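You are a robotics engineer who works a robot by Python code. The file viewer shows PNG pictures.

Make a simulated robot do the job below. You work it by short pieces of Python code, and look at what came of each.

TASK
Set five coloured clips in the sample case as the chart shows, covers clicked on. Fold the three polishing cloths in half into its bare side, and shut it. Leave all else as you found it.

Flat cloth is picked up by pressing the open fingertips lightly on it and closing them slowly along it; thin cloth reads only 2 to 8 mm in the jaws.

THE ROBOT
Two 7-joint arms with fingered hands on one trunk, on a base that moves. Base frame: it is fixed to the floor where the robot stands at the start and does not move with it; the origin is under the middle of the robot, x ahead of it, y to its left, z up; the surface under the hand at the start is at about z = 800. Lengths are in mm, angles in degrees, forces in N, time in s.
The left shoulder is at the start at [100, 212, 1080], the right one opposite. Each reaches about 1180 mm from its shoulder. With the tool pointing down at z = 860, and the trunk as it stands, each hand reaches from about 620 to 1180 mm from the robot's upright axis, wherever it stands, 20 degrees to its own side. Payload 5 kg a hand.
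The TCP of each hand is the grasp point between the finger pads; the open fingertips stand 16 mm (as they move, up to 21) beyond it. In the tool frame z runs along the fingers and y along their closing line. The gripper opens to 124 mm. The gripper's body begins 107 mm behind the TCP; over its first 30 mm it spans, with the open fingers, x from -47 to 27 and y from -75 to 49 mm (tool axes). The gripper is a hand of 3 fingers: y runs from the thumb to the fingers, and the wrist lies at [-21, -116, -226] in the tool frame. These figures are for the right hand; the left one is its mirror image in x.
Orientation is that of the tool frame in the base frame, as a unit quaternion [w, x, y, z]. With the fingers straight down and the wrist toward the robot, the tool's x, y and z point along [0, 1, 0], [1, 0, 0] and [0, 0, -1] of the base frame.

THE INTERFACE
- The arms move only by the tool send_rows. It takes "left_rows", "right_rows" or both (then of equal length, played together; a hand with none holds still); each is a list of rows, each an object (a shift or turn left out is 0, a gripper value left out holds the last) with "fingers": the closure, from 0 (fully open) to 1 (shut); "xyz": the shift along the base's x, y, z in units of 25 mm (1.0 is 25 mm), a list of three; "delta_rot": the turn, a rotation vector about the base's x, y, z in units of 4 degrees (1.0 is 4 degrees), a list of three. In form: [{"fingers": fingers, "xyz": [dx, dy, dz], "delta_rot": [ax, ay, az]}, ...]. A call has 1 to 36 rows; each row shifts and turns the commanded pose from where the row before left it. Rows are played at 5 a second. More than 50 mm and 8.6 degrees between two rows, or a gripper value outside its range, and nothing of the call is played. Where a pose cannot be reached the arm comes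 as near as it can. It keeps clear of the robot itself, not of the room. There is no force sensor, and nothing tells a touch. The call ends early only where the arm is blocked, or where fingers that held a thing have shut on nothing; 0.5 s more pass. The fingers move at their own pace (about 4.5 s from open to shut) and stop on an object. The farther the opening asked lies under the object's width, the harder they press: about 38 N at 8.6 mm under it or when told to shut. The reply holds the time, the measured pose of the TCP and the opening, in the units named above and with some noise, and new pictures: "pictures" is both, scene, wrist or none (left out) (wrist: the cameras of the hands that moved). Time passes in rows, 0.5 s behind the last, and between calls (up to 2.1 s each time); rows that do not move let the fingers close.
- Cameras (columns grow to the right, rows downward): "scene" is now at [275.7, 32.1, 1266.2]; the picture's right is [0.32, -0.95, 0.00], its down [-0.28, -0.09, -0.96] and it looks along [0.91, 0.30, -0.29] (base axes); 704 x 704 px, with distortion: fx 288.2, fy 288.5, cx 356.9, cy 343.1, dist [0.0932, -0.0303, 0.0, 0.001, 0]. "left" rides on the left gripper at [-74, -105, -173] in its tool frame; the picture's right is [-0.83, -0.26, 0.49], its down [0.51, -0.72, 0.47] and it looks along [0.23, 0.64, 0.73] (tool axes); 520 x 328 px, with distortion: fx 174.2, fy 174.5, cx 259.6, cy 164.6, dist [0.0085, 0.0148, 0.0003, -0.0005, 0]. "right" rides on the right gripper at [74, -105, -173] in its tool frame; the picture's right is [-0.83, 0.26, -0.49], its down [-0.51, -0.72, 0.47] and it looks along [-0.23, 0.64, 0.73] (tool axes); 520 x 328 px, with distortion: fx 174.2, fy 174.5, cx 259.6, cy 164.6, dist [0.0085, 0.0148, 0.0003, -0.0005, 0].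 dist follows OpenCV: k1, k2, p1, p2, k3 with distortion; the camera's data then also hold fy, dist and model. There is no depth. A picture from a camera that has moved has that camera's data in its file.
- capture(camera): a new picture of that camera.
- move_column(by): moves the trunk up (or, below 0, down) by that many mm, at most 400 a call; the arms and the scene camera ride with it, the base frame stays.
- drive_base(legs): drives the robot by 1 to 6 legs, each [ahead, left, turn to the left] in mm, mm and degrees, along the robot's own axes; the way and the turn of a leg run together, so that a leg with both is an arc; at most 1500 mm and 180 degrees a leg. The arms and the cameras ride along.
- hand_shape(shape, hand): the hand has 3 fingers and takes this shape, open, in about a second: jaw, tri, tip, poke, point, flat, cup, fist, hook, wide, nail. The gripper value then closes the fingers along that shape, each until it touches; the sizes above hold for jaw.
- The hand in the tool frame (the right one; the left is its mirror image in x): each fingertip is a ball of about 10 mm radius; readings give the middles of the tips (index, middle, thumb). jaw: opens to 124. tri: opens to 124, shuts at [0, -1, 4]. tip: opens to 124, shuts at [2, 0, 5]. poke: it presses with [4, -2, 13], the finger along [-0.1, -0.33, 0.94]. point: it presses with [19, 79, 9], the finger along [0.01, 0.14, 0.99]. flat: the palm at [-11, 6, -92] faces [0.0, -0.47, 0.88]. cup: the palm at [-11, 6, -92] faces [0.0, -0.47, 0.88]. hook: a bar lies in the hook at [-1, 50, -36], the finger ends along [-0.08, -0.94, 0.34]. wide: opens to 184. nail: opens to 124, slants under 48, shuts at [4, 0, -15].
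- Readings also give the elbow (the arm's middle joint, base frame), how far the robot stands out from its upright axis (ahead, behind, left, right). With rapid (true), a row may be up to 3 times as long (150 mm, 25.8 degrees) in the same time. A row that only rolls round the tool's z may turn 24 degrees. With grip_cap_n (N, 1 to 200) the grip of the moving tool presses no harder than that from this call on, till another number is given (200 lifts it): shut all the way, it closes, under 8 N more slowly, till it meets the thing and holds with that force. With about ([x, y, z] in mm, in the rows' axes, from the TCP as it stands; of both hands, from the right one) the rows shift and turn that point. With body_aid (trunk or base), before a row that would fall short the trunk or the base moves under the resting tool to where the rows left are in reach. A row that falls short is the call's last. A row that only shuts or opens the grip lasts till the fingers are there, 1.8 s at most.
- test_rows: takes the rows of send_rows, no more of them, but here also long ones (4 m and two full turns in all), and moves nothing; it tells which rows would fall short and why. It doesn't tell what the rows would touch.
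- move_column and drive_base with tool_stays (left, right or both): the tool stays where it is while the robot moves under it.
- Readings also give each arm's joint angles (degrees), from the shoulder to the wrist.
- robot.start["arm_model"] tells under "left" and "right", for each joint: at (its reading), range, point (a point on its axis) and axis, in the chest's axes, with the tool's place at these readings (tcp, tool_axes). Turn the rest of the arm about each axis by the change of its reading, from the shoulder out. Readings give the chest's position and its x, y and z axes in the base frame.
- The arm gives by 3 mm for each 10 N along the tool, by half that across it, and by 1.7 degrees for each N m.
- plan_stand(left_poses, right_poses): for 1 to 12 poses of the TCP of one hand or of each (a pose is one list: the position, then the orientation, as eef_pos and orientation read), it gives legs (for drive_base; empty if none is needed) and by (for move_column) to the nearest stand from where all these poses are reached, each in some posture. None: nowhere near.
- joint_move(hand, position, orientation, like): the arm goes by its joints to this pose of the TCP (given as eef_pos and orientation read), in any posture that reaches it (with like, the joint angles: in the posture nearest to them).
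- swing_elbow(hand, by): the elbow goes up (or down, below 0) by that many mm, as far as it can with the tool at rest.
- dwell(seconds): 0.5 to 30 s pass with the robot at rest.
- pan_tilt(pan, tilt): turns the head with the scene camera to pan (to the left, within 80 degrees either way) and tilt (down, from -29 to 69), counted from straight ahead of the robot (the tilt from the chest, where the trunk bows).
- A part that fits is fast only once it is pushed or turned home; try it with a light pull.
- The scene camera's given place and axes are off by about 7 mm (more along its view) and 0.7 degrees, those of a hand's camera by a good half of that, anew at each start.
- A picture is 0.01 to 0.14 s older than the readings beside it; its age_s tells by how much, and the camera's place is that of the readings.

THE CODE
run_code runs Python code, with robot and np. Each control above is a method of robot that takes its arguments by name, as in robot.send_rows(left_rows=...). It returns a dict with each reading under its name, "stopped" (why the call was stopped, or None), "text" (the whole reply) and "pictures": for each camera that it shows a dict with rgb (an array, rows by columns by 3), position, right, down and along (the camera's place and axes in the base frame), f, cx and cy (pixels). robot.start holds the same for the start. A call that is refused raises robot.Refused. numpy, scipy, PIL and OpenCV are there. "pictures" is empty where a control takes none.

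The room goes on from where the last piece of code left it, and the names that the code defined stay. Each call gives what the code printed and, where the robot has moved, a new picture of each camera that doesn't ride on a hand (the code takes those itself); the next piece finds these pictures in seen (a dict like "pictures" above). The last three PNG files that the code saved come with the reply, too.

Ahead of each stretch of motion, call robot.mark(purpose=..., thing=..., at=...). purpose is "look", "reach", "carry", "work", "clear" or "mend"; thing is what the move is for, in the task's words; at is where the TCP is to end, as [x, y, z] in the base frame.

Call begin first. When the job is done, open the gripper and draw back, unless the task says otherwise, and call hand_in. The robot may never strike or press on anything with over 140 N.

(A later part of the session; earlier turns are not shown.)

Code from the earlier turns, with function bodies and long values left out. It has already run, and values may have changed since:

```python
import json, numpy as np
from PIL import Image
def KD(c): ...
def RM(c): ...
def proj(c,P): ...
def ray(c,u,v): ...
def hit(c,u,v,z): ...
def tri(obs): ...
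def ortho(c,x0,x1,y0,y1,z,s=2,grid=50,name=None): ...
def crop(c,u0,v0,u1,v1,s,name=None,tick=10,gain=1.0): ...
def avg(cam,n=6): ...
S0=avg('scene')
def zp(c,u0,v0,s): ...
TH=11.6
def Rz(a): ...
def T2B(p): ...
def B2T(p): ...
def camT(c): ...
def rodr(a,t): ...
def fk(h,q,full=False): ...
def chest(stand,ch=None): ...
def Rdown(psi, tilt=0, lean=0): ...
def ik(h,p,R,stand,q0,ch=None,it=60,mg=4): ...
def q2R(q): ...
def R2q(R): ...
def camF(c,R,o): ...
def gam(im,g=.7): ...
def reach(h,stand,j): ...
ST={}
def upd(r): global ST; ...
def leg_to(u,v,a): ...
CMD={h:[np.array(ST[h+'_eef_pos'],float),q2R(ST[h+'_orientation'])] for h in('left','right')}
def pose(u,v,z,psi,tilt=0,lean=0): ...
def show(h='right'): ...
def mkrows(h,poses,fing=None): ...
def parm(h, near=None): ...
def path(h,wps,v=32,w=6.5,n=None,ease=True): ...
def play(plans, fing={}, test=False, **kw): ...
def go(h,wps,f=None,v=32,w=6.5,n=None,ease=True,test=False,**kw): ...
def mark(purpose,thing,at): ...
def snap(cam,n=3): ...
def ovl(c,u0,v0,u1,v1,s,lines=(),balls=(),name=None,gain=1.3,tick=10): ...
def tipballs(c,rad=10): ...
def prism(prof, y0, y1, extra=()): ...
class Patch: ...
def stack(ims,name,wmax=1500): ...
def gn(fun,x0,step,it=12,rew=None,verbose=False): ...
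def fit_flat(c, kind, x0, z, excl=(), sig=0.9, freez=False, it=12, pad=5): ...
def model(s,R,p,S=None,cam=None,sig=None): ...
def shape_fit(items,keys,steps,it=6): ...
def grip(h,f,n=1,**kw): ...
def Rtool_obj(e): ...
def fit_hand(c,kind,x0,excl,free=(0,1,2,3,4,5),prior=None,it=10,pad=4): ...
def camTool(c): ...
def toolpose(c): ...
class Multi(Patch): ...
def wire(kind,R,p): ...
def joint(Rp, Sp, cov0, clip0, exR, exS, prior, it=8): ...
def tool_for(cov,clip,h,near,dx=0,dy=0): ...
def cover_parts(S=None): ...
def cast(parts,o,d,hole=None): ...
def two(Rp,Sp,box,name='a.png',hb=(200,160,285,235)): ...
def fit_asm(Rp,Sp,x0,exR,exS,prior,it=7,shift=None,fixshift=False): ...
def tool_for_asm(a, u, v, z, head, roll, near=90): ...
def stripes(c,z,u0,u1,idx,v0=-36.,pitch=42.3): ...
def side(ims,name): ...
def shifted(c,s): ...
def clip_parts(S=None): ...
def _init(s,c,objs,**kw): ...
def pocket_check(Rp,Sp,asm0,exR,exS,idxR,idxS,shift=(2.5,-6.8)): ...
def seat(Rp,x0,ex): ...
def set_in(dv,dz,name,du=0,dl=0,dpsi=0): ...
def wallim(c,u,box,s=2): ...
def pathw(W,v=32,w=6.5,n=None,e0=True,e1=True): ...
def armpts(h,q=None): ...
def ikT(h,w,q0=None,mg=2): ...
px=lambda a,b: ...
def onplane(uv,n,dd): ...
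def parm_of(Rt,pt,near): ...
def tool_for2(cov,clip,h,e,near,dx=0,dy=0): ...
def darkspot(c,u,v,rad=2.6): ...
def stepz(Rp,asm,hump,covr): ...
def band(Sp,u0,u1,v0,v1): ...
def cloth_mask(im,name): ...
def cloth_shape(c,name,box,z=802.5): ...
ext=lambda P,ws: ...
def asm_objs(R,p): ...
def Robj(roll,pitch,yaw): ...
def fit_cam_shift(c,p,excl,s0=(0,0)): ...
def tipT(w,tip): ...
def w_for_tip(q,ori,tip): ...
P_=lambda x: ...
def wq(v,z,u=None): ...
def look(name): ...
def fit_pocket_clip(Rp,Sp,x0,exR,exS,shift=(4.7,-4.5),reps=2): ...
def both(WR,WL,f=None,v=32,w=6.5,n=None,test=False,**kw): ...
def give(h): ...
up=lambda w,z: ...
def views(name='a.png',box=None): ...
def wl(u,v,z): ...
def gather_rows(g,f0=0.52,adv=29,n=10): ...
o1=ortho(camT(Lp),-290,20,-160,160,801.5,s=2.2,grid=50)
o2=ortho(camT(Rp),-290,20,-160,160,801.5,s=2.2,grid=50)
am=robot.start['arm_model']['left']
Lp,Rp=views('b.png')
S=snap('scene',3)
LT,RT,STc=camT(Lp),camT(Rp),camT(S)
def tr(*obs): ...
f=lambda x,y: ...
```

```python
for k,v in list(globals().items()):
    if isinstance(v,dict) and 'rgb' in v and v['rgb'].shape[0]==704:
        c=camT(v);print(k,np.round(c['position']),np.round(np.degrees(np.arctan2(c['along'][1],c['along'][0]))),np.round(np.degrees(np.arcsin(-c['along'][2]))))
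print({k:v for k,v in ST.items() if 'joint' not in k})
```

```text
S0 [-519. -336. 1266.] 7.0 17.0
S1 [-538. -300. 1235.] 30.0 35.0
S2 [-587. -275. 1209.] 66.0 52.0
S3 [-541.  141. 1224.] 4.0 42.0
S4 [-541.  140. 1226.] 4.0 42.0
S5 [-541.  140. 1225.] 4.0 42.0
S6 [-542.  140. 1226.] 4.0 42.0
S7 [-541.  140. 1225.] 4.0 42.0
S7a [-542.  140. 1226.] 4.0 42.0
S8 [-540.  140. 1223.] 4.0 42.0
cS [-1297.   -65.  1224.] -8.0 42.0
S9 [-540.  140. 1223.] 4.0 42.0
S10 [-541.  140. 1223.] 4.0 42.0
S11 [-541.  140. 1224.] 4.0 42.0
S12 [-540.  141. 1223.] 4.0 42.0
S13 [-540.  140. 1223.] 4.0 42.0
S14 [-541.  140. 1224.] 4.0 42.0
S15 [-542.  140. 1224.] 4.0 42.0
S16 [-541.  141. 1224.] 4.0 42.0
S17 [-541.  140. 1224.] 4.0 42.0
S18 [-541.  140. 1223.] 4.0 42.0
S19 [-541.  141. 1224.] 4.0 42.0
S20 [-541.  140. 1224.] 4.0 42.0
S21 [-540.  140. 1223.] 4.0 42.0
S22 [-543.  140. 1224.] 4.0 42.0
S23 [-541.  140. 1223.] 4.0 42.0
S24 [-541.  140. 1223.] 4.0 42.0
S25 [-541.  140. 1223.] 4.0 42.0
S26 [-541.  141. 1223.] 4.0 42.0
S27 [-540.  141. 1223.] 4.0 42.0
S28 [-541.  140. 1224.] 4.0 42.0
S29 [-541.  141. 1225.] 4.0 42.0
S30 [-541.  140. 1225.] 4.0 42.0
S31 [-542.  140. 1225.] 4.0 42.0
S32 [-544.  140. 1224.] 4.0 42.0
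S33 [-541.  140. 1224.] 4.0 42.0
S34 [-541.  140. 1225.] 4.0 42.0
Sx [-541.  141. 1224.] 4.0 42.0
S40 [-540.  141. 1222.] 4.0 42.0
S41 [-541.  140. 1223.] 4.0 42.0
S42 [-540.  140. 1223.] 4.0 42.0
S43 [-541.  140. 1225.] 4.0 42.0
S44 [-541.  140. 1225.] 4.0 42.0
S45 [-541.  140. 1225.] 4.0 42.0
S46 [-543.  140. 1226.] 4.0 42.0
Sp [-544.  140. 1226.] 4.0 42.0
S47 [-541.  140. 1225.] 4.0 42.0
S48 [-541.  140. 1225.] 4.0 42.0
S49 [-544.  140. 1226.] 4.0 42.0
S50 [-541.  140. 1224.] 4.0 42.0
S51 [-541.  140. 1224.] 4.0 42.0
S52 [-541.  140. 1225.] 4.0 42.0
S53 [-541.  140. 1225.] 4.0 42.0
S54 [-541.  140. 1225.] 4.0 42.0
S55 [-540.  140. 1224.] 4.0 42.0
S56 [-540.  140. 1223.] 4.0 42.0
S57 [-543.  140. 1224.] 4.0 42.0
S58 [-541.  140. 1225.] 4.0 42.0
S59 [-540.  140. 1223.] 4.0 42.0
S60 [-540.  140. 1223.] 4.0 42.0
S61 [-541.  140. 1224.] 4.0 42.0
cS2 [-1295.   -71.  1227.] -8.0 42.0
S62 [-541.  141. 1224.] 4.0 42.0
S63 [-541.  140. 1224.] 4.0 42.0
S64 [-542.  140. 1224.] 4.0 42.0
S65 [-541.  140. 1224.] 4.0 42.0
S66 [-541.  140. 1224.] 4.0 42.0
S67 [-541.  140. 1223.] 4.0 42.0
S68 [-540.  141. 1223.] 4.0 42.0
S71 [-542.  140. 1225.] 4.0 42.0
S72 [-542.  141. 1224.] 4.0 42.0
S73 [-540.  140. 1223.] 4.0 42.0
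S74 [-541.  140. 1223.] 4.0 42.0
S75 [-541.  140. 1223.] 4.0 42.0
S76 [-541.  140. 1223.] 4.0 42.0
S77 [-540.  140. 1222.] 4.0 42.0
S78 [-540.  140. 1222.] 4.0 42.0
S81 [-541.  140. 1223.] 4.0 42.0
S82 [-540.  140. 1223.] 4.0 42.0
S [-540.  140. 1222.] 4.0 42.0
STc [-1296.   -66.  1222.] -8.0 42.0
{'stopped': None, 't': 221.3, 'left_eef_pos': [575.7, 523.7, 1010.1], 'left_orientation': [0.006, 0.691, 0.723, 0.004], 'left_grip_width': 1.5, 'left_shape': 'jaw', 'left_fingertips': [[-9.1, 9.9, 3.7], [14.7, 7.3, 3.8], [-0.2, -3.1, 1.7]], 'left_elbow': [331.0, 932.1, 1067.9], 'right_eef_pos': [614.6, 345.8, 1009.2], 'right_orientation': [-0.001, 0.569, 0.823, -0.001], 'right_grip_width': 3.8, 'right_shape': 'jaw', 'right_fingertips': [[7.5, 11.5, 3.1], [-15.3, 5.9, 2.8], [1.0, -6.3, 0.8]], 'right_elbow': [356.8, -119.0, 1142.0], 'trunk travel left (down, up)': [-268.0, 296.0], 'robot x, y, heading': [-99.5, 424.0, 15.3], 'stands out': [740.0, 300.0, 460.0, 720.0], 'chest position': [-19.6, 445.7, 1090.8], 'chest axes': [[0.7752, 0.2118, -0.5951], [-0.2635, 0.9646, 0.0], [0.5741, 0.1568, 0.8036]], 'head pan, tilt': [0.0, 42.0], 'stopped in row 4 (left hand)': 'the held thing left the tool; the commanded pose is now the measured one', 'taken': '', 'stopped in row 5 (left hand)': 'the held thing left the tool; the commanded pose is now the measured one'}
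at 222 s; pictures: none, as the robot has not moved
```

```python
Image.fromarray(S0['rgb']).resize((1056,1056),Image.BICUBIC).save('a.png')
def ik_from(h,w,stand,q0=None,mg=2):
    # pose w as seen from another stand (u,v,heading)
    x,y,hd=ST['robot x, y, heading'];cur=B2T([x,y,0]);a0=hd-TH
    d=Rz(a0-stand[2])@(np.array([w[0]-stand[0],w[1]-stand[1],0]))
    w2=np.r_[cur[:2]+d[:2],w[2],w[3]+a0-stand[2],w[4:]]
    q,e,pts=ikT(h,w2,q0,mg)
    pts=(pts-[cur[0],cur[1],0])@Rz(stand[2]-a0).T+[stand[0],stand[1],0]
    return q,e,pts
for stand in[(-808,-400,0),(-808,-440,0),(-780,-440,0)]:
    print(stand)
    for nm,vc,w in[('carry',-385,(-125,1010,0)),('back',-385,(140,1030,-30)),('touch',-385,(140,930,-35)),('end',-385,(60,845,10)),('endB',-385,(115,845,-20)),('pink',-300,(-138,812,0)),('pinkup',-300,(-138,1030,0)),('cream',-588,(-138,812,0)),('creamup',-588,(-138,1030,0))]:
        out=[]
        for h,s in(('left',1),('right',-1)):
            q,e,pts=ik_from(h,(w[0],vc+s*92,w[1],-9*s,w[2],0),stand)
            out.append((np.round(q).astype(int).tolist(),np.round(e,1),pts[3].round().tolist()))
        print('  ',nm,out)
```

```text
(-808, -400, 0)
   carry [([136, 50, -79, 123, 71, -86, 64], np.float64(0.0), [-379.0, 154.0, 1138.0]), ([137, 46, -80, 122, 71, -86, 67], np.float64(0.0), [-359.0, -933.0, 1147.0])]
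   back [([104, 33, -46, 99, 29, -70, 40], np.float64(0.0), [-316.0, 50.0, 941.0]), ([118, 37, -68, 99, 34, -64, 55], np.float64(0.0), [-311.0, -876.0, 1035.0])]
   touch [([90, 32, -43, 102, 17, -61, 42], np.float64(0.0), [-357.0, 48.0, 854.0]), ([112, 40, -74, 102, 18, -57, 66], np.float64(0.0), [-331.0, -892.0, 988.0])]
   end [([121, 37, -81, 90, 67, -76, 45], np.float64(0.0), [-305.0, 68.0, 1045.0]), ([123, 34, -83, 89, 67, -76, 48], np.float64(0.0), [-293.0, -849.0, 1054.0])]
   endB [([92, 34, -49, 100, 27, -68, 41], np.float64(0.0), [-355.0, 56.0, 866.0]), ([111, 39, -76, 99, 32, -61, 60], np.float64(0.0), [-326.0, -884.0, 982.0])]
   pink [([106, 62, -72, 129, 51, -75, 59], np.float64(0.0), [-464.0, 216.0, 998.0]), ([124, 37, -92, 124, 49, -81, 82], np.float64(0.0), [-305.0, -870.0, 1057.0])]
   pinkup [([134, 60, -74, 124, 75, -85, 55], np.float64(0.0), [-442.0, 208.0, 1123.0]), ([141, 36, -82, 120, 72, -89, 75], np.float64(0.0), [-314.0, -863.0, 1184.0])]
   cream [([127, 25, -95, 118, 50, -83, 88], np.float64(0.0), [-261.0, -16.0, 1076.0]), ([109, 72, -76, 127, 56, -66, 51], np.float64(0.0), [-536.0, -1057.0, 1034.0])]
   creamup [([142, 25, -84, 114, 72, -89, 80], np.float64(0.0), [-278.0, -18.0, 1204.0]), ([129, 69, -68, 123, 78, -83, 45], np.float64(0.0), [-505.0, -1046.0, 1101.0])]
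(-808, -440, 0)
   carry [([134, 54, -77, 124, 72, -85, 60], np.float64(0.0), [-406.0, 140.0, 1126.0]), ([138, 41, -82, 121, 70, -87, 71], np.float64(0.0), [-335.0, -941.0, 1159.0])]
   back [([102, 36, -43, 100, 32, -69, 37], np.float64(0.0), [-332.0, 30.0, 935.0]), ([119, 34, -69, 98, 32, -66, 57], np.float64(0.0), [-294.0, -888.0, 1036.0])]
   touch [([88, 35, -40, 103, 20, -59, 39], np.float64(0.0), [-374.0, 28.0, 852.0]), ([112, 36, -74, 101, 17, -59, 67], np.float64(0.0), [-312.0, -904.0, 985.0])]
   end [([120, 40, -79, 91, 67, -76, 42], np.float64(0.0), [-322.0, 52.0, 1040.0]), ([123, 30, -84, 88, 66, -76, 50], np.float64(0.0), [-278.0, -862.0, 1057.0])]
   endB [([90, 37, -46, 100, 29, -66, 38], np.float64(0.0), [-372.0, 37.0, 864.0]), ([112, 35, -77, 98, 30, -63, 62], np.float64(0.0), [-308.0, -896.0, 980.0])]
   pink [([99, 66, -65, 128, 53, -74, 53], np.float64(0.0), [-499.0, 194.0, 989.0]), ([125, 32, -94, 122, 50, -82, 85], np.float64(0.0), [-283.0, -872.0, 1066.0])]
   pinkup [([132, 64, -71, 124, 76, -85, 51], np.float64(0.0), [-471.0, 187.0, 1112.0]), ([141, 31, -83, 117, 72, -89, 77], np.float64(0.0), [-296.0, -867.0, 1194.0])]
   cream [([125, 31, -94, 121, 50, -82, 86], np.float64(0.0), [-279.0, -16.0, 1068.0]), ([110, 68, -78, 128, 54, -69, 56], np.float64(0.0), [-503.0, -1082.0, 1028.0])]
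   creamup [([142, 30, -83, 117, 72, -89, 78], np.float64(0.0), [-293.0, -20.0, 1195.0]), ([131, 65, -71, 124, 76, -84, 50], np.float64(0.0), [-477.0, -1070.0, 1110.0])]
(-780, -440, 0)
   carry [([135, 56, -77, 128, 73, -86, 62], np.float64(0.0), [-388.0, 148.0, 1129.0]), ([139, 42, -82, 125, 71, -88, 74], np.float64(0.0), [-313.0, -947.0, 1165.0])]
   back [([102, 39, -45, 105, 32, -70, 40], np.float64(0.0), [-316.0, 52.0, 943.0]), ([119, 35, -69, 103, 32, -68, 59], np.float64(0.0), [-274.0, -901.0, 1038.0])]
   touch [([88, 38, -41, 107, 19, -61, 42], np.float64(0.0), [-358.0, 46.0, 854.0]), ([112, 38, -74, 105, 16, -62, 69], np.float64(0.0), [-292.0, -916.0, 985.0])]
   end [([120, 42, -80, 96, 67, -76, 45], np.float64(0.0), [-305.0, 68.0, 1044.0]), ([124, 32, -85, 93, 66, -77, 53], np.float64(0.0), [-258.0, -877.0, 1061.0])]
   endB [([90, 40, -48, 105, 29, -67, 42], np.float64(0.0), [-357.0, 57.0, 870.0]), ([111, 36, -78, 103, 29, -65, 64], np.float64(0.0), [-288.0, -908.0, 980.0])]
   pink [([98, 68, -64, 132, 52, -74, 55], np.float64(0.0), [-487.0, 202.0, 993.0]), ([127, 32, -96, 125, 50, -83, 89], np.float64(0.0), [-255.0, -872.0, 1076.0])]
   pinkup [([132, 66, -71, 128, 77, -85, 52], np.float64(0.0), [-458.0, 195.0, 1113.0]), ([143, 31, -83, 121, 73, -90, 81], np.float64(0.0), [-272.0, -870.0, 1201.0])]
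   cream [([127, 31, -96, 125, 50, -83, 89], np.float64(0.0), [-251.0, -16.0, 1078.0]), ([110, 70, -78, 132, 53, -70, 58], np.float64(0.0), [-491.0, -1090.0, 1031.0])]
   creamup [([143, 30, -84, 121, 73, -90, 81], np.float64(0.0), [-269.0, -17.0, 1203.0]), ([132, 67, -70, 128, 78, -85, 51], np.float64(0.0), [-464.0, -1078.0, 1111.0])]
at 222 s; pictures: a.png
```

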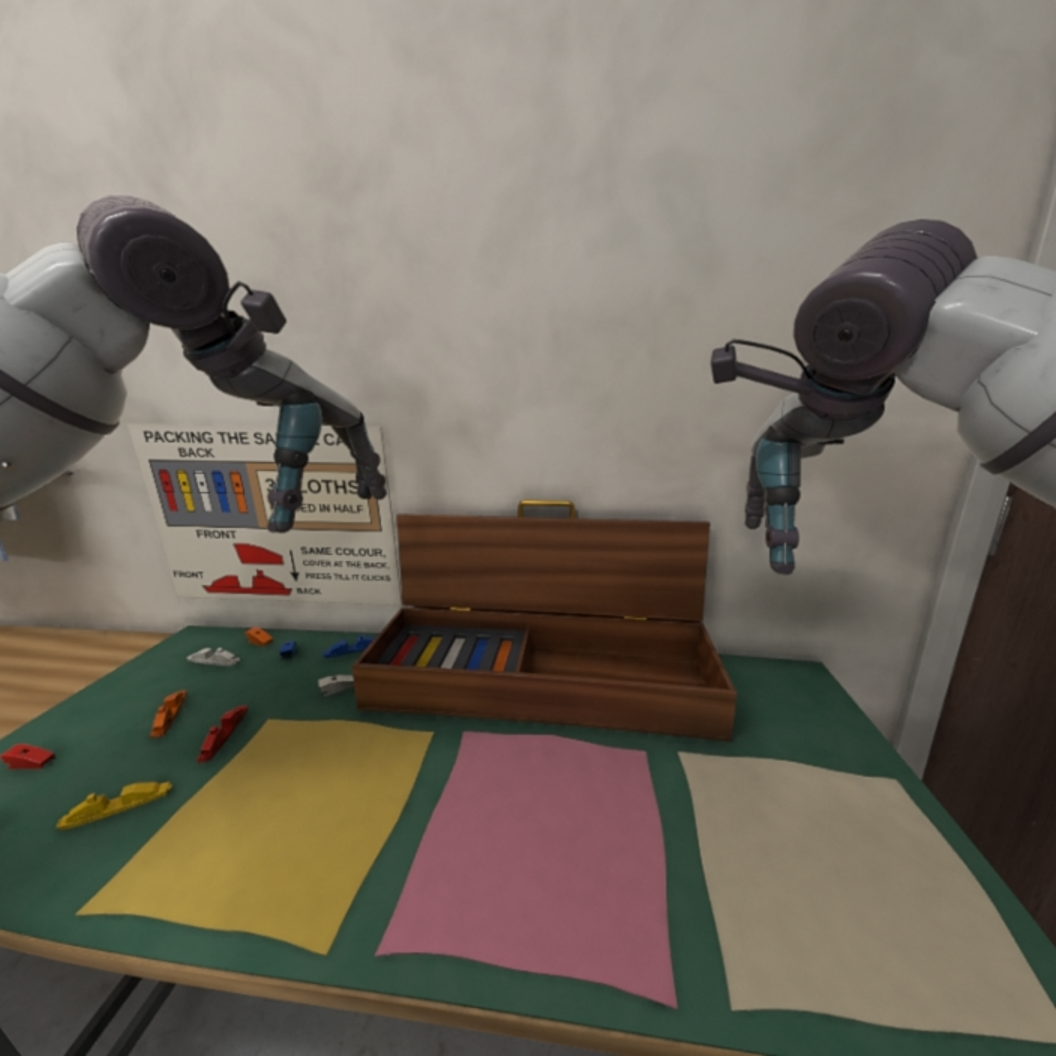

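```python
def sync():
    for h in('left','right'):
        CMD[h]=[np.array(ST[h+'_eef_pos'],float),q2R(ST[h+'_orientation'])]
def stand():
    x,y,hd=ST['robot x, y, heading'];return np.r_[B2T([x,y,0])[:2],hd-TH].round(1)
mark('carry','yellow polishing cloth',(-125,-385,1010))
leg=leg_to(-803,-257,3.7);print(leg)
r=upd(robot.drive_base(legs=[leg]));sync();print(stand());show('left');show('right');print(r['text'][:300])
Lp,Rp=views('b.png')
S=snap('scene',3)
```

```text
[-19.88145965844369, -379.93614627457043, 0.0]
[-803.1 -252.2    3.7]
left at [-121.5 -289.6 1010.4] psi -8.8 meas-cmd [0. 0. 0.] [0. 0. 0.] grip 1.5 [[-9.1, 9.9, 3.7], [14.7, 7.3, 3.8], [-0.2, -3.1, 1.7]] q [123.3, 24.0, -66.2, 115.8, 59.6, -100.8, 69.0] t 226.3
right at [-118.9 -471.9 1009.3] psi 9.2 meas-cmd [0. 0. 0.] [0. 0. 0.] grip 3.8 [[7.5, 11.5, 3.1], [-15.3, 5.9, 2.8], [1.0, -6.3, 0.8]] q [143.8, 68.5, -88.1, 124.9, 76.6, -78.1, 52.8] t 226.3
t: 226.3
left_eef_pos: [655.7, 157.4, 1010.4]
left_orientation: [0.006, 0.69, 0.724, 0.004]
left_grip_width: 1.5
left_shape: jaw
left_fingertips: [[-9.1, 9.9, 3.7], [14.7, 7.3, 3.8], [-0.2, -3.1, 1.7]]
left_joint angles: [123.3, 24.0, -66.2, 115.8, 59.6, -100.8, 69.0]
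left_elbow: [411.0, 564.2, 1067
at 227 s; pictures: scene, b.png
```

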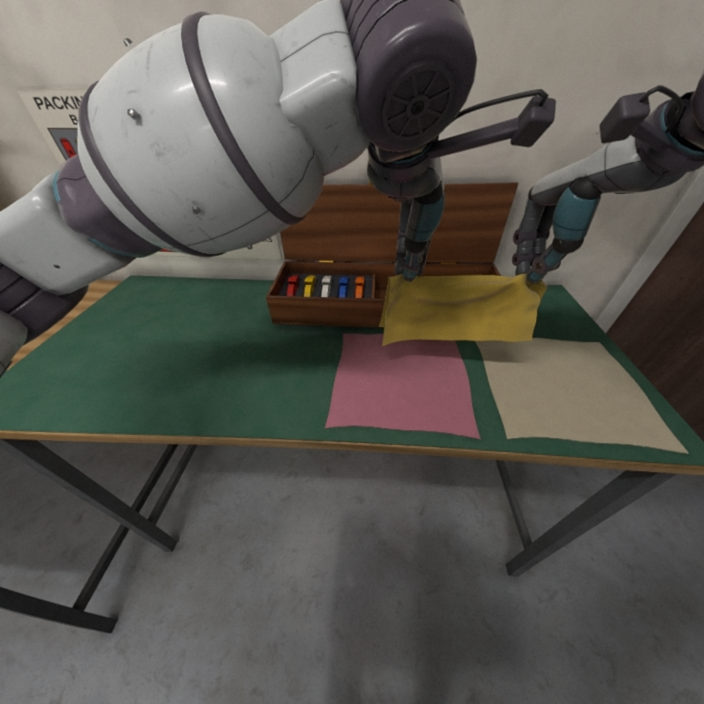

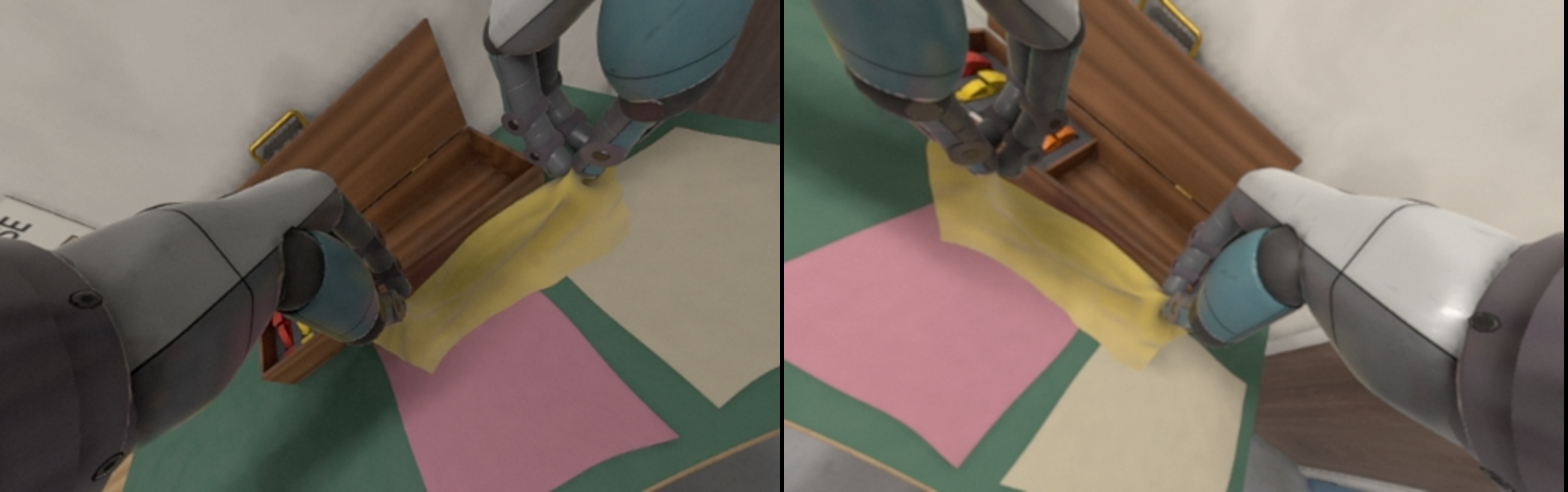

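```python
def rect(u0,u1,v0,v1,z,n=12):
    P=np.array([(u0,v0,z),(u1,v0,z),(u1,v1,z),(u0,v1,z),(u0,v0,z)],float)
    return np.vstack([np.linspace(P[i],P[i+1],n) for i in range(4)])
def caselines():
    return [rect(0,175,0,-540,877),rect(8,168,-239,-532,811.5),np.linspace((0,0,801.5),(0,-540,801.5),20),np.linspace((174,-540,875),(201,-540,1048),8),np.linspace((201,-540,1048),(201,0,1048),20),np.linspace((8,-238.5,850),(168,-238.5,850),8)]
def draw(c,box,s,name=None,lines=None,gain=1.4):
    c=camT(c);L=[l[(proj(c,l)>-1e3).all(1)] for l in (lines or caselines())];L=[l for l in L if len(l)>1]
    return ovl(c,*box,s,lines=L,gain=gain,name=name,tick=20)
a=draw(Lp,(150,0,400,270),3);b=draw(Rp,(110,0,360,230),3);side([a,b],'a.png')
draw(S,(250,160,560,350),5,'b.png')
```

```text
at 227 s; pictures: a.png, b.png
```

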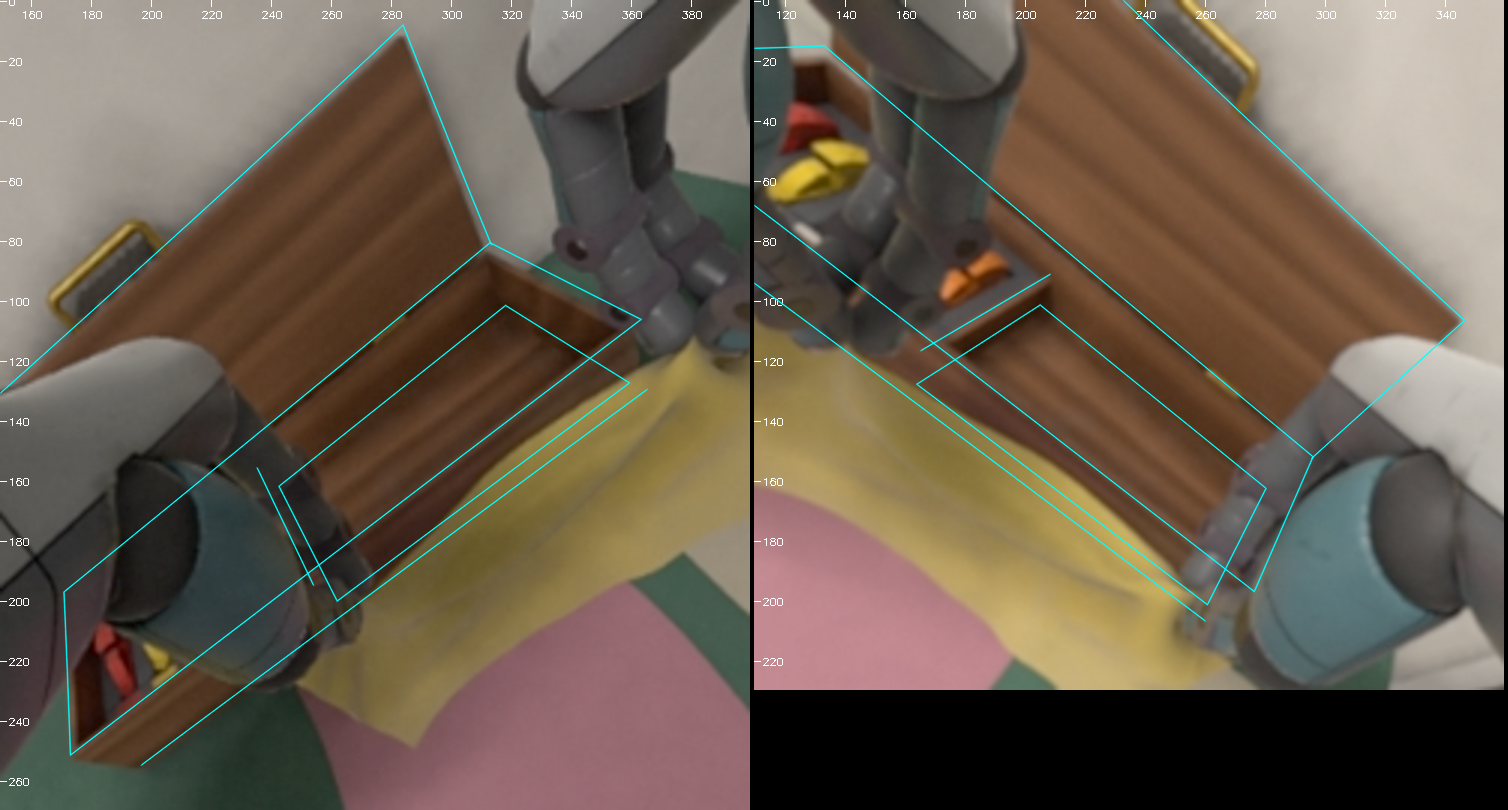

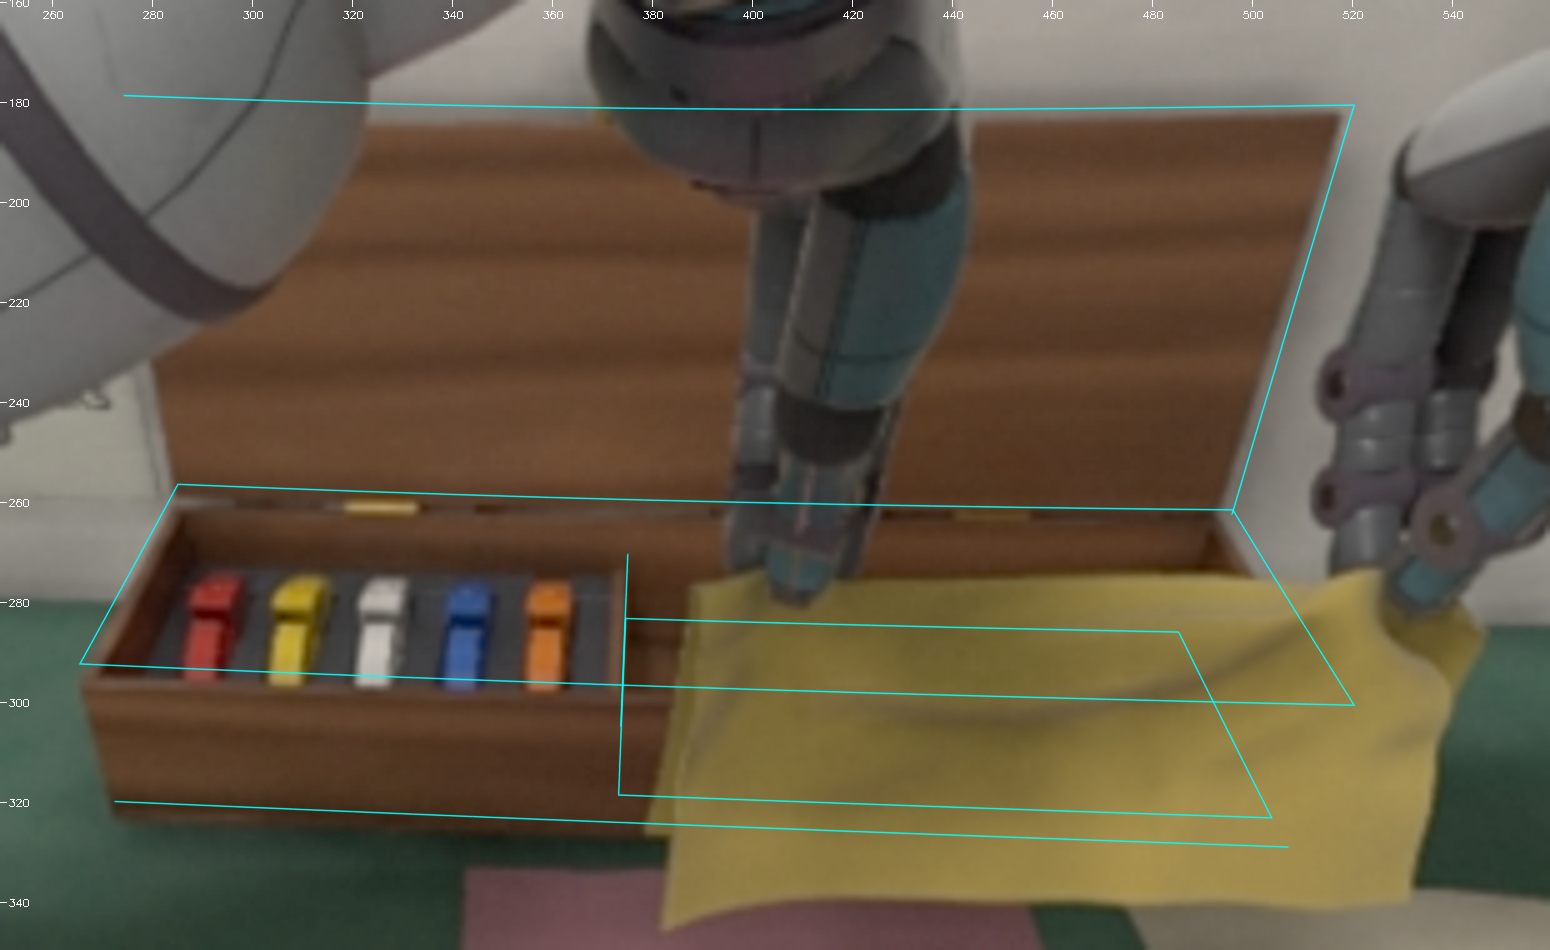

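```python
def pair(u,z,t,vc=-387,half=91.2,du=-3,dz=1,psi=9):
    return (u,vc-half,z,psi,t,0),(u+du,vc+half,z+dz,-psi,t-.4,0)
def two(wps,f=None,v=26,w=5,n=None,test=False,**kw):
    return both([x[0] for x in wps],[x[1] for x in wps],f,v,w,n,test,**kw)
W=[pair(-70,1040,-4,-383),pair(10,1046,-13,-386),pair(95,1030,-24),pair(138,985,-30)]
two(W,test=True)
mark('carry','yellow polishing cloth',(138,-387,985))
r=two(W,v=22)
print('elbows',B2T(ST['left_elbow']).round(),B2T(ST['right_elbow']).round())
Lp,Rp=views('b.png')
S=snap('scene',3)
crop(S,330,180,530,340,7,'a.png',gain=1.4)
```

```text
14 rows: every row is in reach
left fingertips at the last pose, as now bent (base frame): [[920.0, 194.0, 988.0], [916.0, 218.0, 988.0], [906.0, 202.0, 984.0]]
right fingertips at the last pose, as now bent (base frame): [[956.0, 36.0, 987.0], [959.0, 12.0, 986.0], [943.0, 24.0, 981.0]]
right at [ 137.9 -478.9  984.7] psi 9.4 meas-cmd [-0.1 -0.7 -0.3] [ 0.3 -0.1 -0.3] grip 2.3 [[9.3, 9.3, 3.9], [-15.1, 4.9, 2.0], [1.2, -6.1, 2.1]] q [130.1, 59.6, -89.1, 103.3, 40.1, -46.0, 59.4] t 231.1
left at [ 135.5 -296.4  986.2] psi -9.0 meas-cmd [ 0.5 -0.6  0.2] [0.1 0.  0. ] grip 1.5 [[-9.1, 9.9, 3.7], [15.4, 8.8, 3.1], [-0.2, -3.1, 1.7]] q [117.3, 21.5, -72.4, 94.3, 24.7, -67.7, 62.1] t 231.1
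elbows [-275.  137. 1015.] [-393. -835. 1096.]
at 232 s; pictures: scene, b.png, a.png
```

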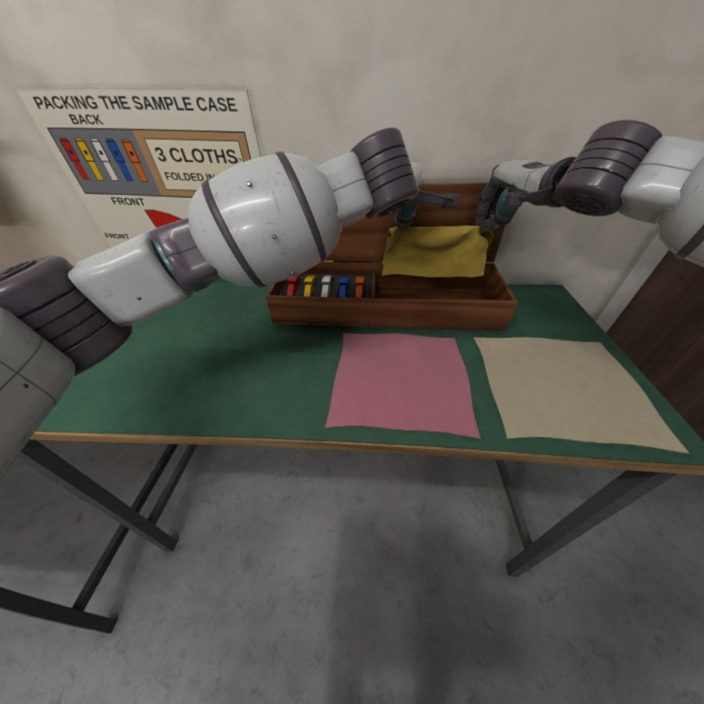

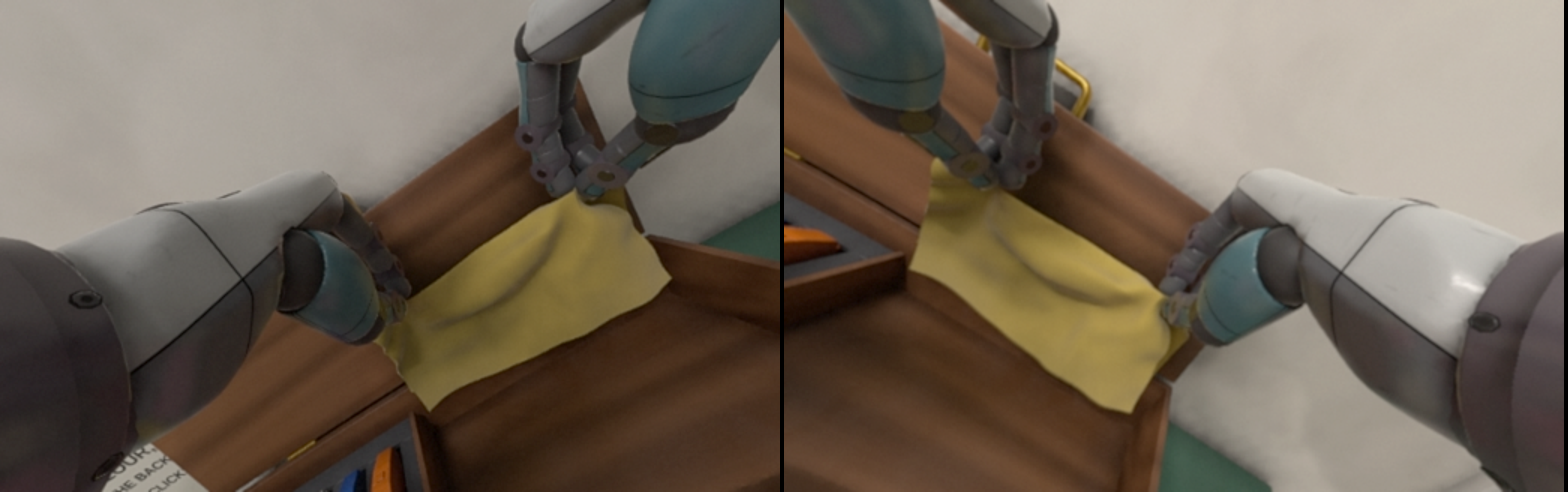

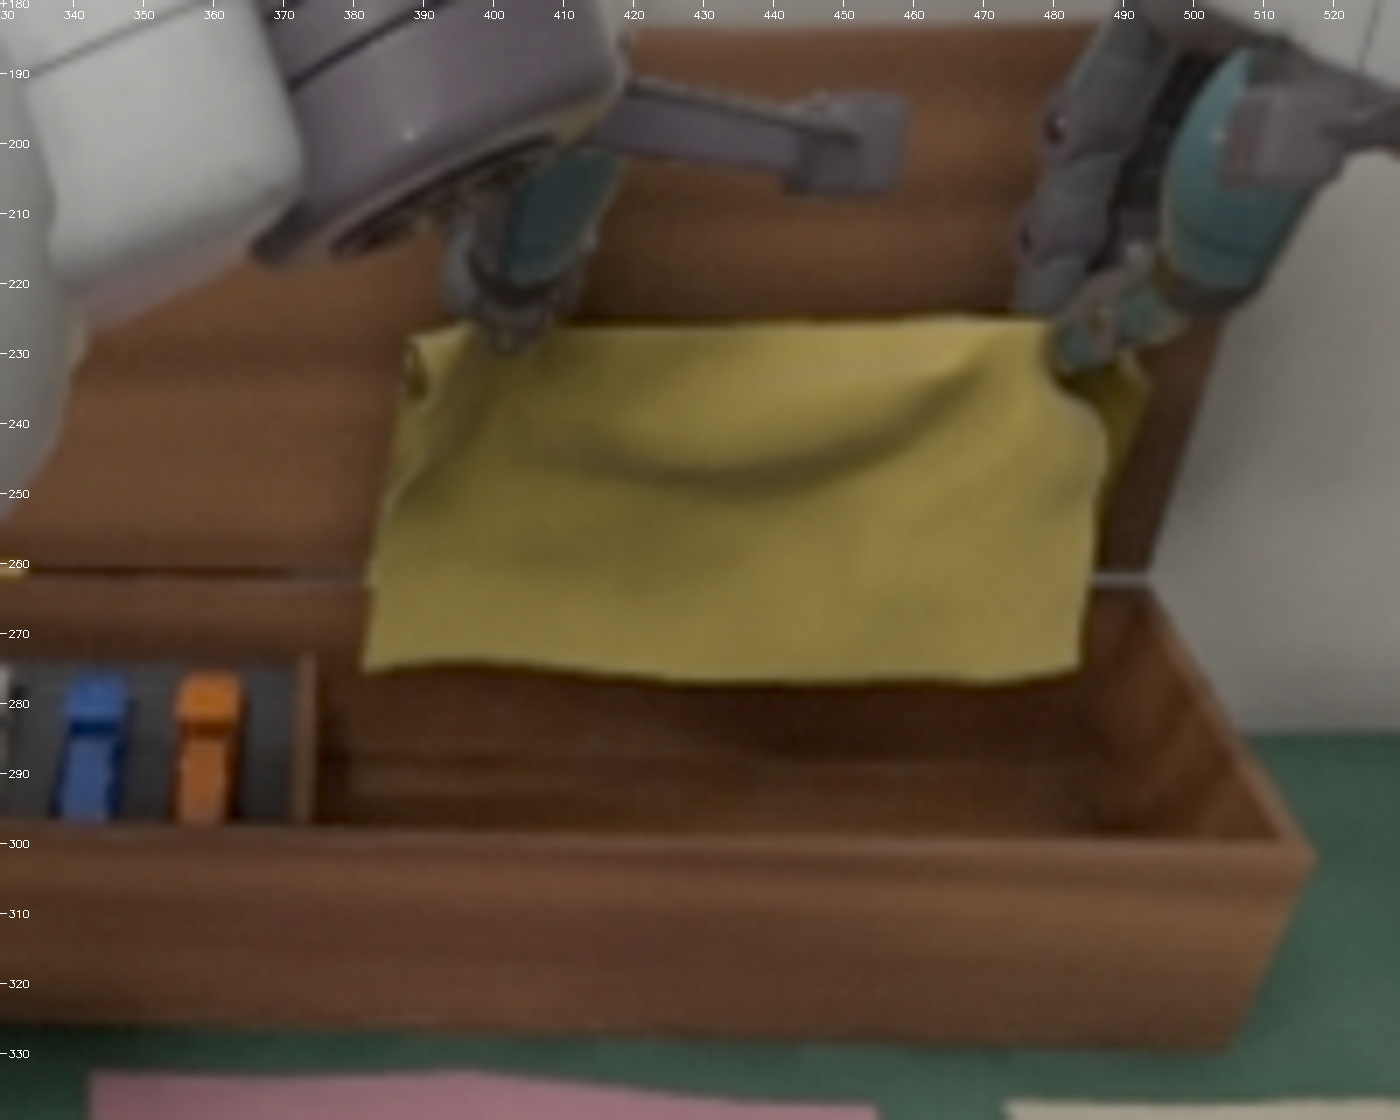

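```python
LT,RT,STc=camT(Lp),camT(Rp),shifted(camT(S),(2,-8))
print('NL',tr((LT,f(429,412)),(RT,f(909-784,268))),tr((LT,f(429,412)),(RT,f(909-784,268)),(STc,(381.3,275))))
print('NR',tr((LT,f(671,280)),(RT,f(1131-784,414))),tr((LT,f(671,280)),(RT,f(1131-784,414)),(STc,(483.5,274.5))))
a=draw(Lp,(230,110,520,328),3,gain=1.8);b=draw(Rp,(0,90,290,328),3,gain=1.8);side([a,b],'a.png')
```

```text
NL (array([ 163. , -252.2,  835.3]), [[-0.8, -1.8], [-1.9, 1.4]]) (array([ 152.8, -258.4,  849.5]), [[-0.5, -3.3], [-3.3, -0.8], [0.4, 1.3]])
NR (array([ 146.5, -516.1,  842.3]), [[-1.6, -1.2], [-0.8, 1.5]]) (array([ 124. , -500.9,  872.3]), [[1.5, -4.9], [-3.4, -1.7], [-0.0, 1.5]])
at 232 s; pictures: a.png
```

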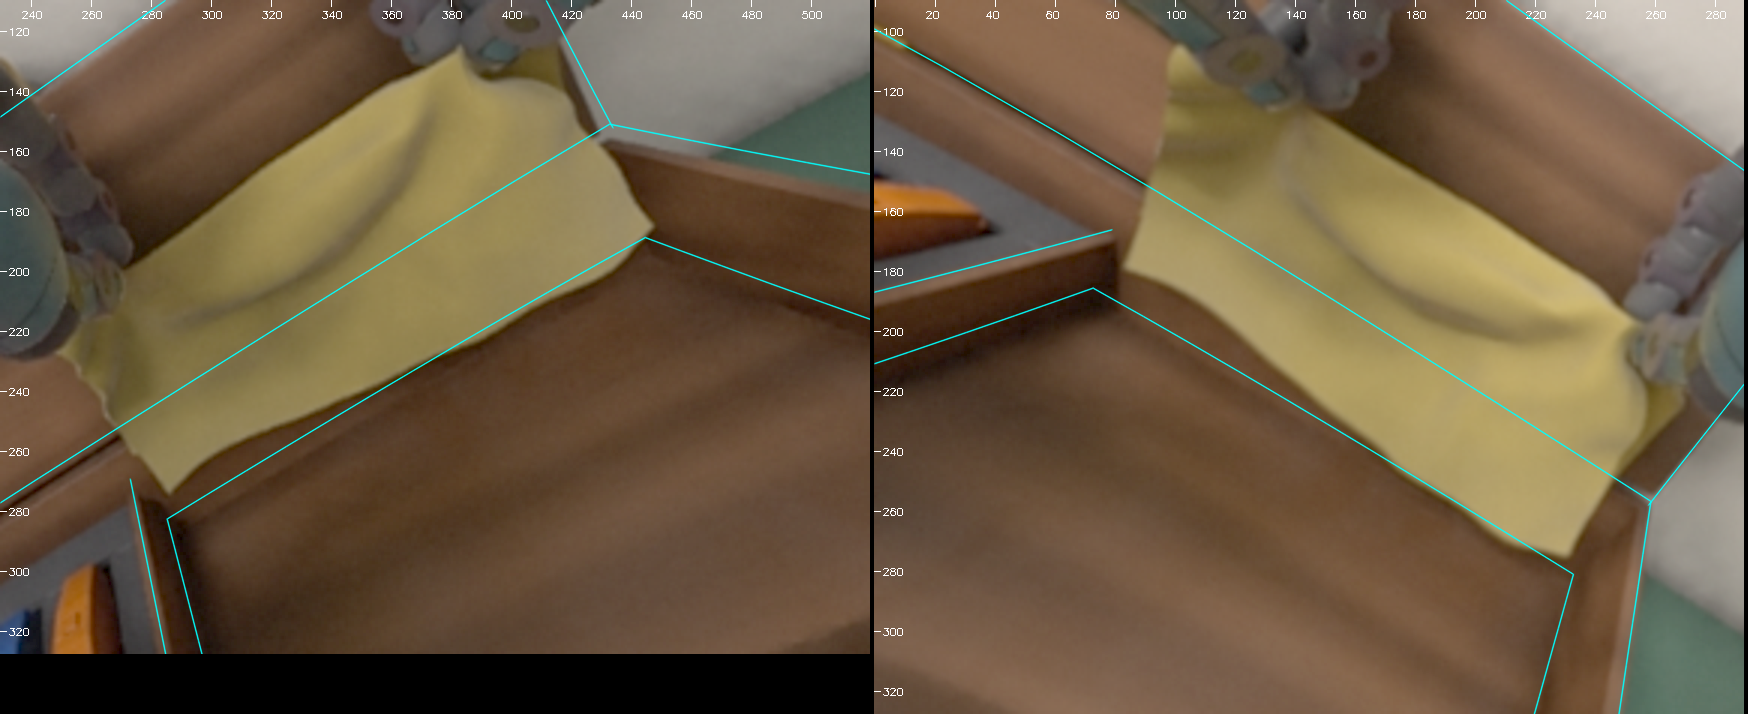

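```python
mark('work','yellow polishing cloth',(114,-387,936))
HF=90
r=two([pair(133,960,-29,half=HF),pair(126,946,-27,half=HF),pair(110,934,-25,half=HF)],v=10)
Lp,Rp=views('b.png')
S=snap('scene',3)
crop(S,350,200,530,320,8,'a.png',gain=1.5)
```

```text
right at [ 109.9 -478.3  934. ] psi 9.1 meas-cmd [-0.1 -1.3  0. ] [-0.   0.2 -0.1] grip 2.3 [[9.3, 9.3, 3.9], [-15.1, 4.9, 2.0], [1.2, -6.1, 2.1]] q [128.0, 61.0, -90.7, 106.3, 40.7, -47.5, 60.5] t 233.7
left at [ 108.  -298.1  934.9] psi -8.8 meas-cmd [ 1.  -1.1 -0.1] [-0.1 -0.1 -0.2] grip 1.5 [[-9.1, 9.9, 3.7], [15.4, 8.8, 3.1], [-0.2, -3.1, 1.7]] q [115.2, 22.4, -74.2, 97.0, 26.5, -70.1, 63.5] t 233.7
at 235 s; pictures: scene, b.png, a.png
```

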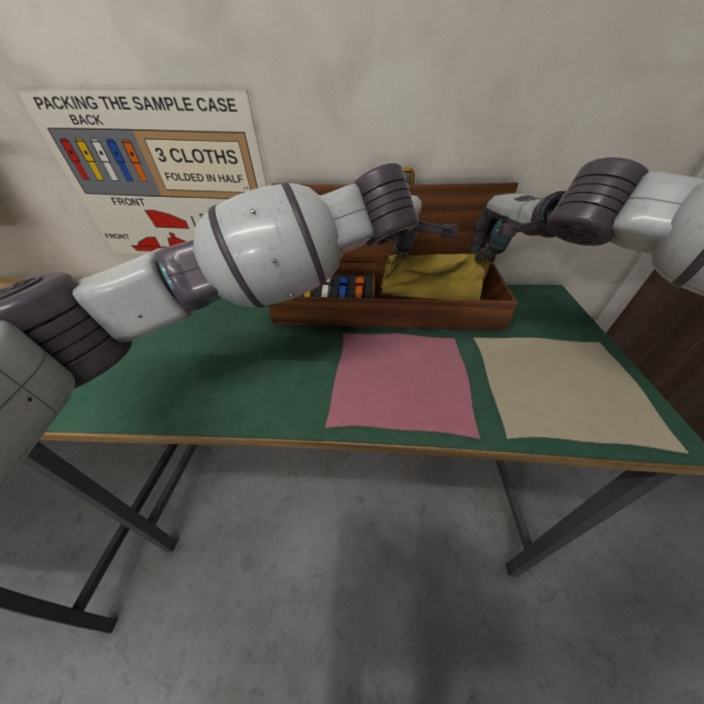

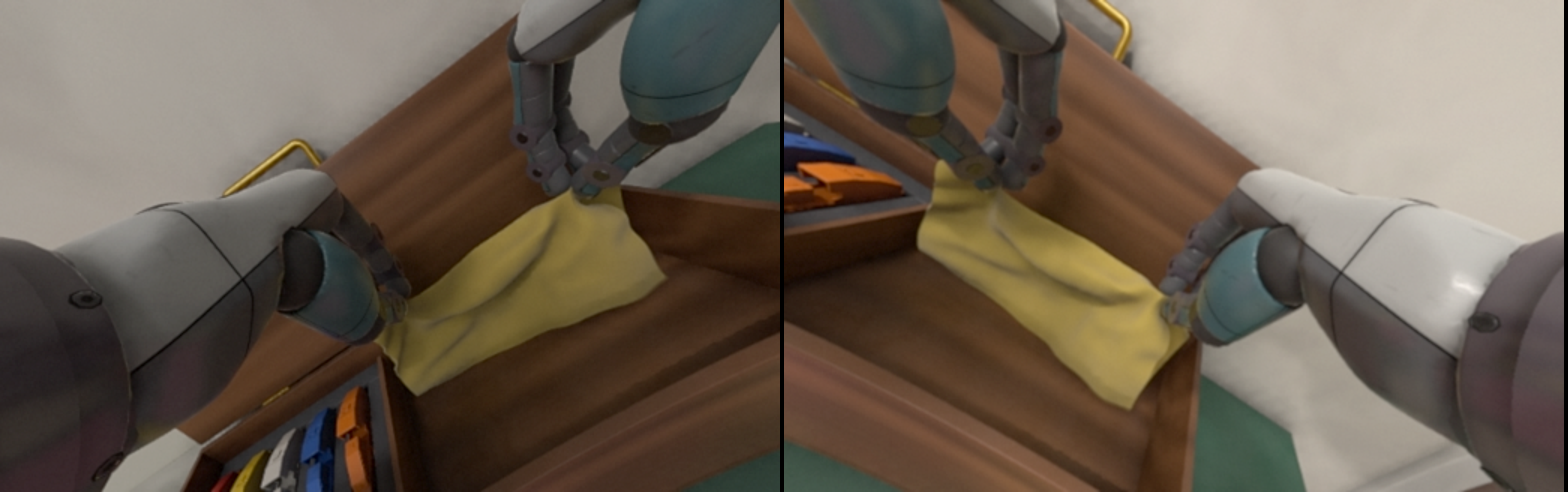

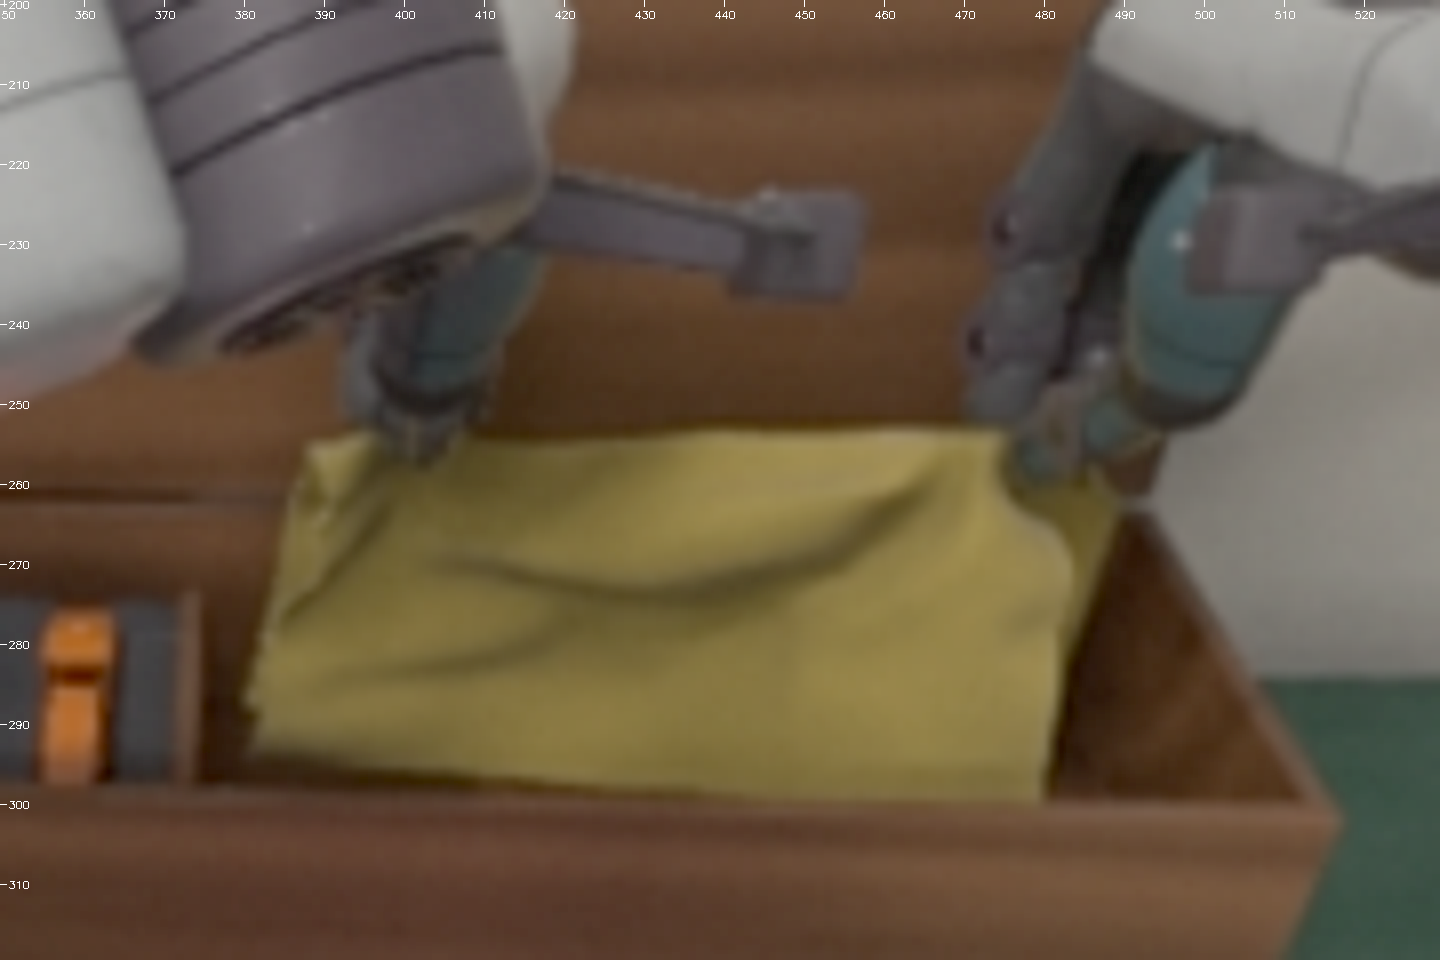

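```python
LT,RT,STc=camT(Lp),camT(Rp),shifted(camT(S),(2,-8))
print('NR',tr((LT,f(667,279)),(RT,f(1131-784,409))))
for z in(812,822,832): print(z,hit(LT,*f(667,279),z).round(),hit(RT,*f(1131-784,409),z).round())
a=draw(Lp,(230,110,520,300),3,gain=1.9);b=draw(Rp,(20,90,310,300),3,gain=1.9);side([a,b],'a.png')
```

```text
NR (array([ 107.6, -512.6,  794.4]), [[-2.9, -2.4], [-1.6, 2.7]])
812 [  91. -499.  812.] [ 100. -508.  812.]
822 [  84. -493.  822.] [  93. -505.  822.]
832 [  77. -486.  832.] [  86. -501.  832.]
at 235 s; pictures: a.png
```

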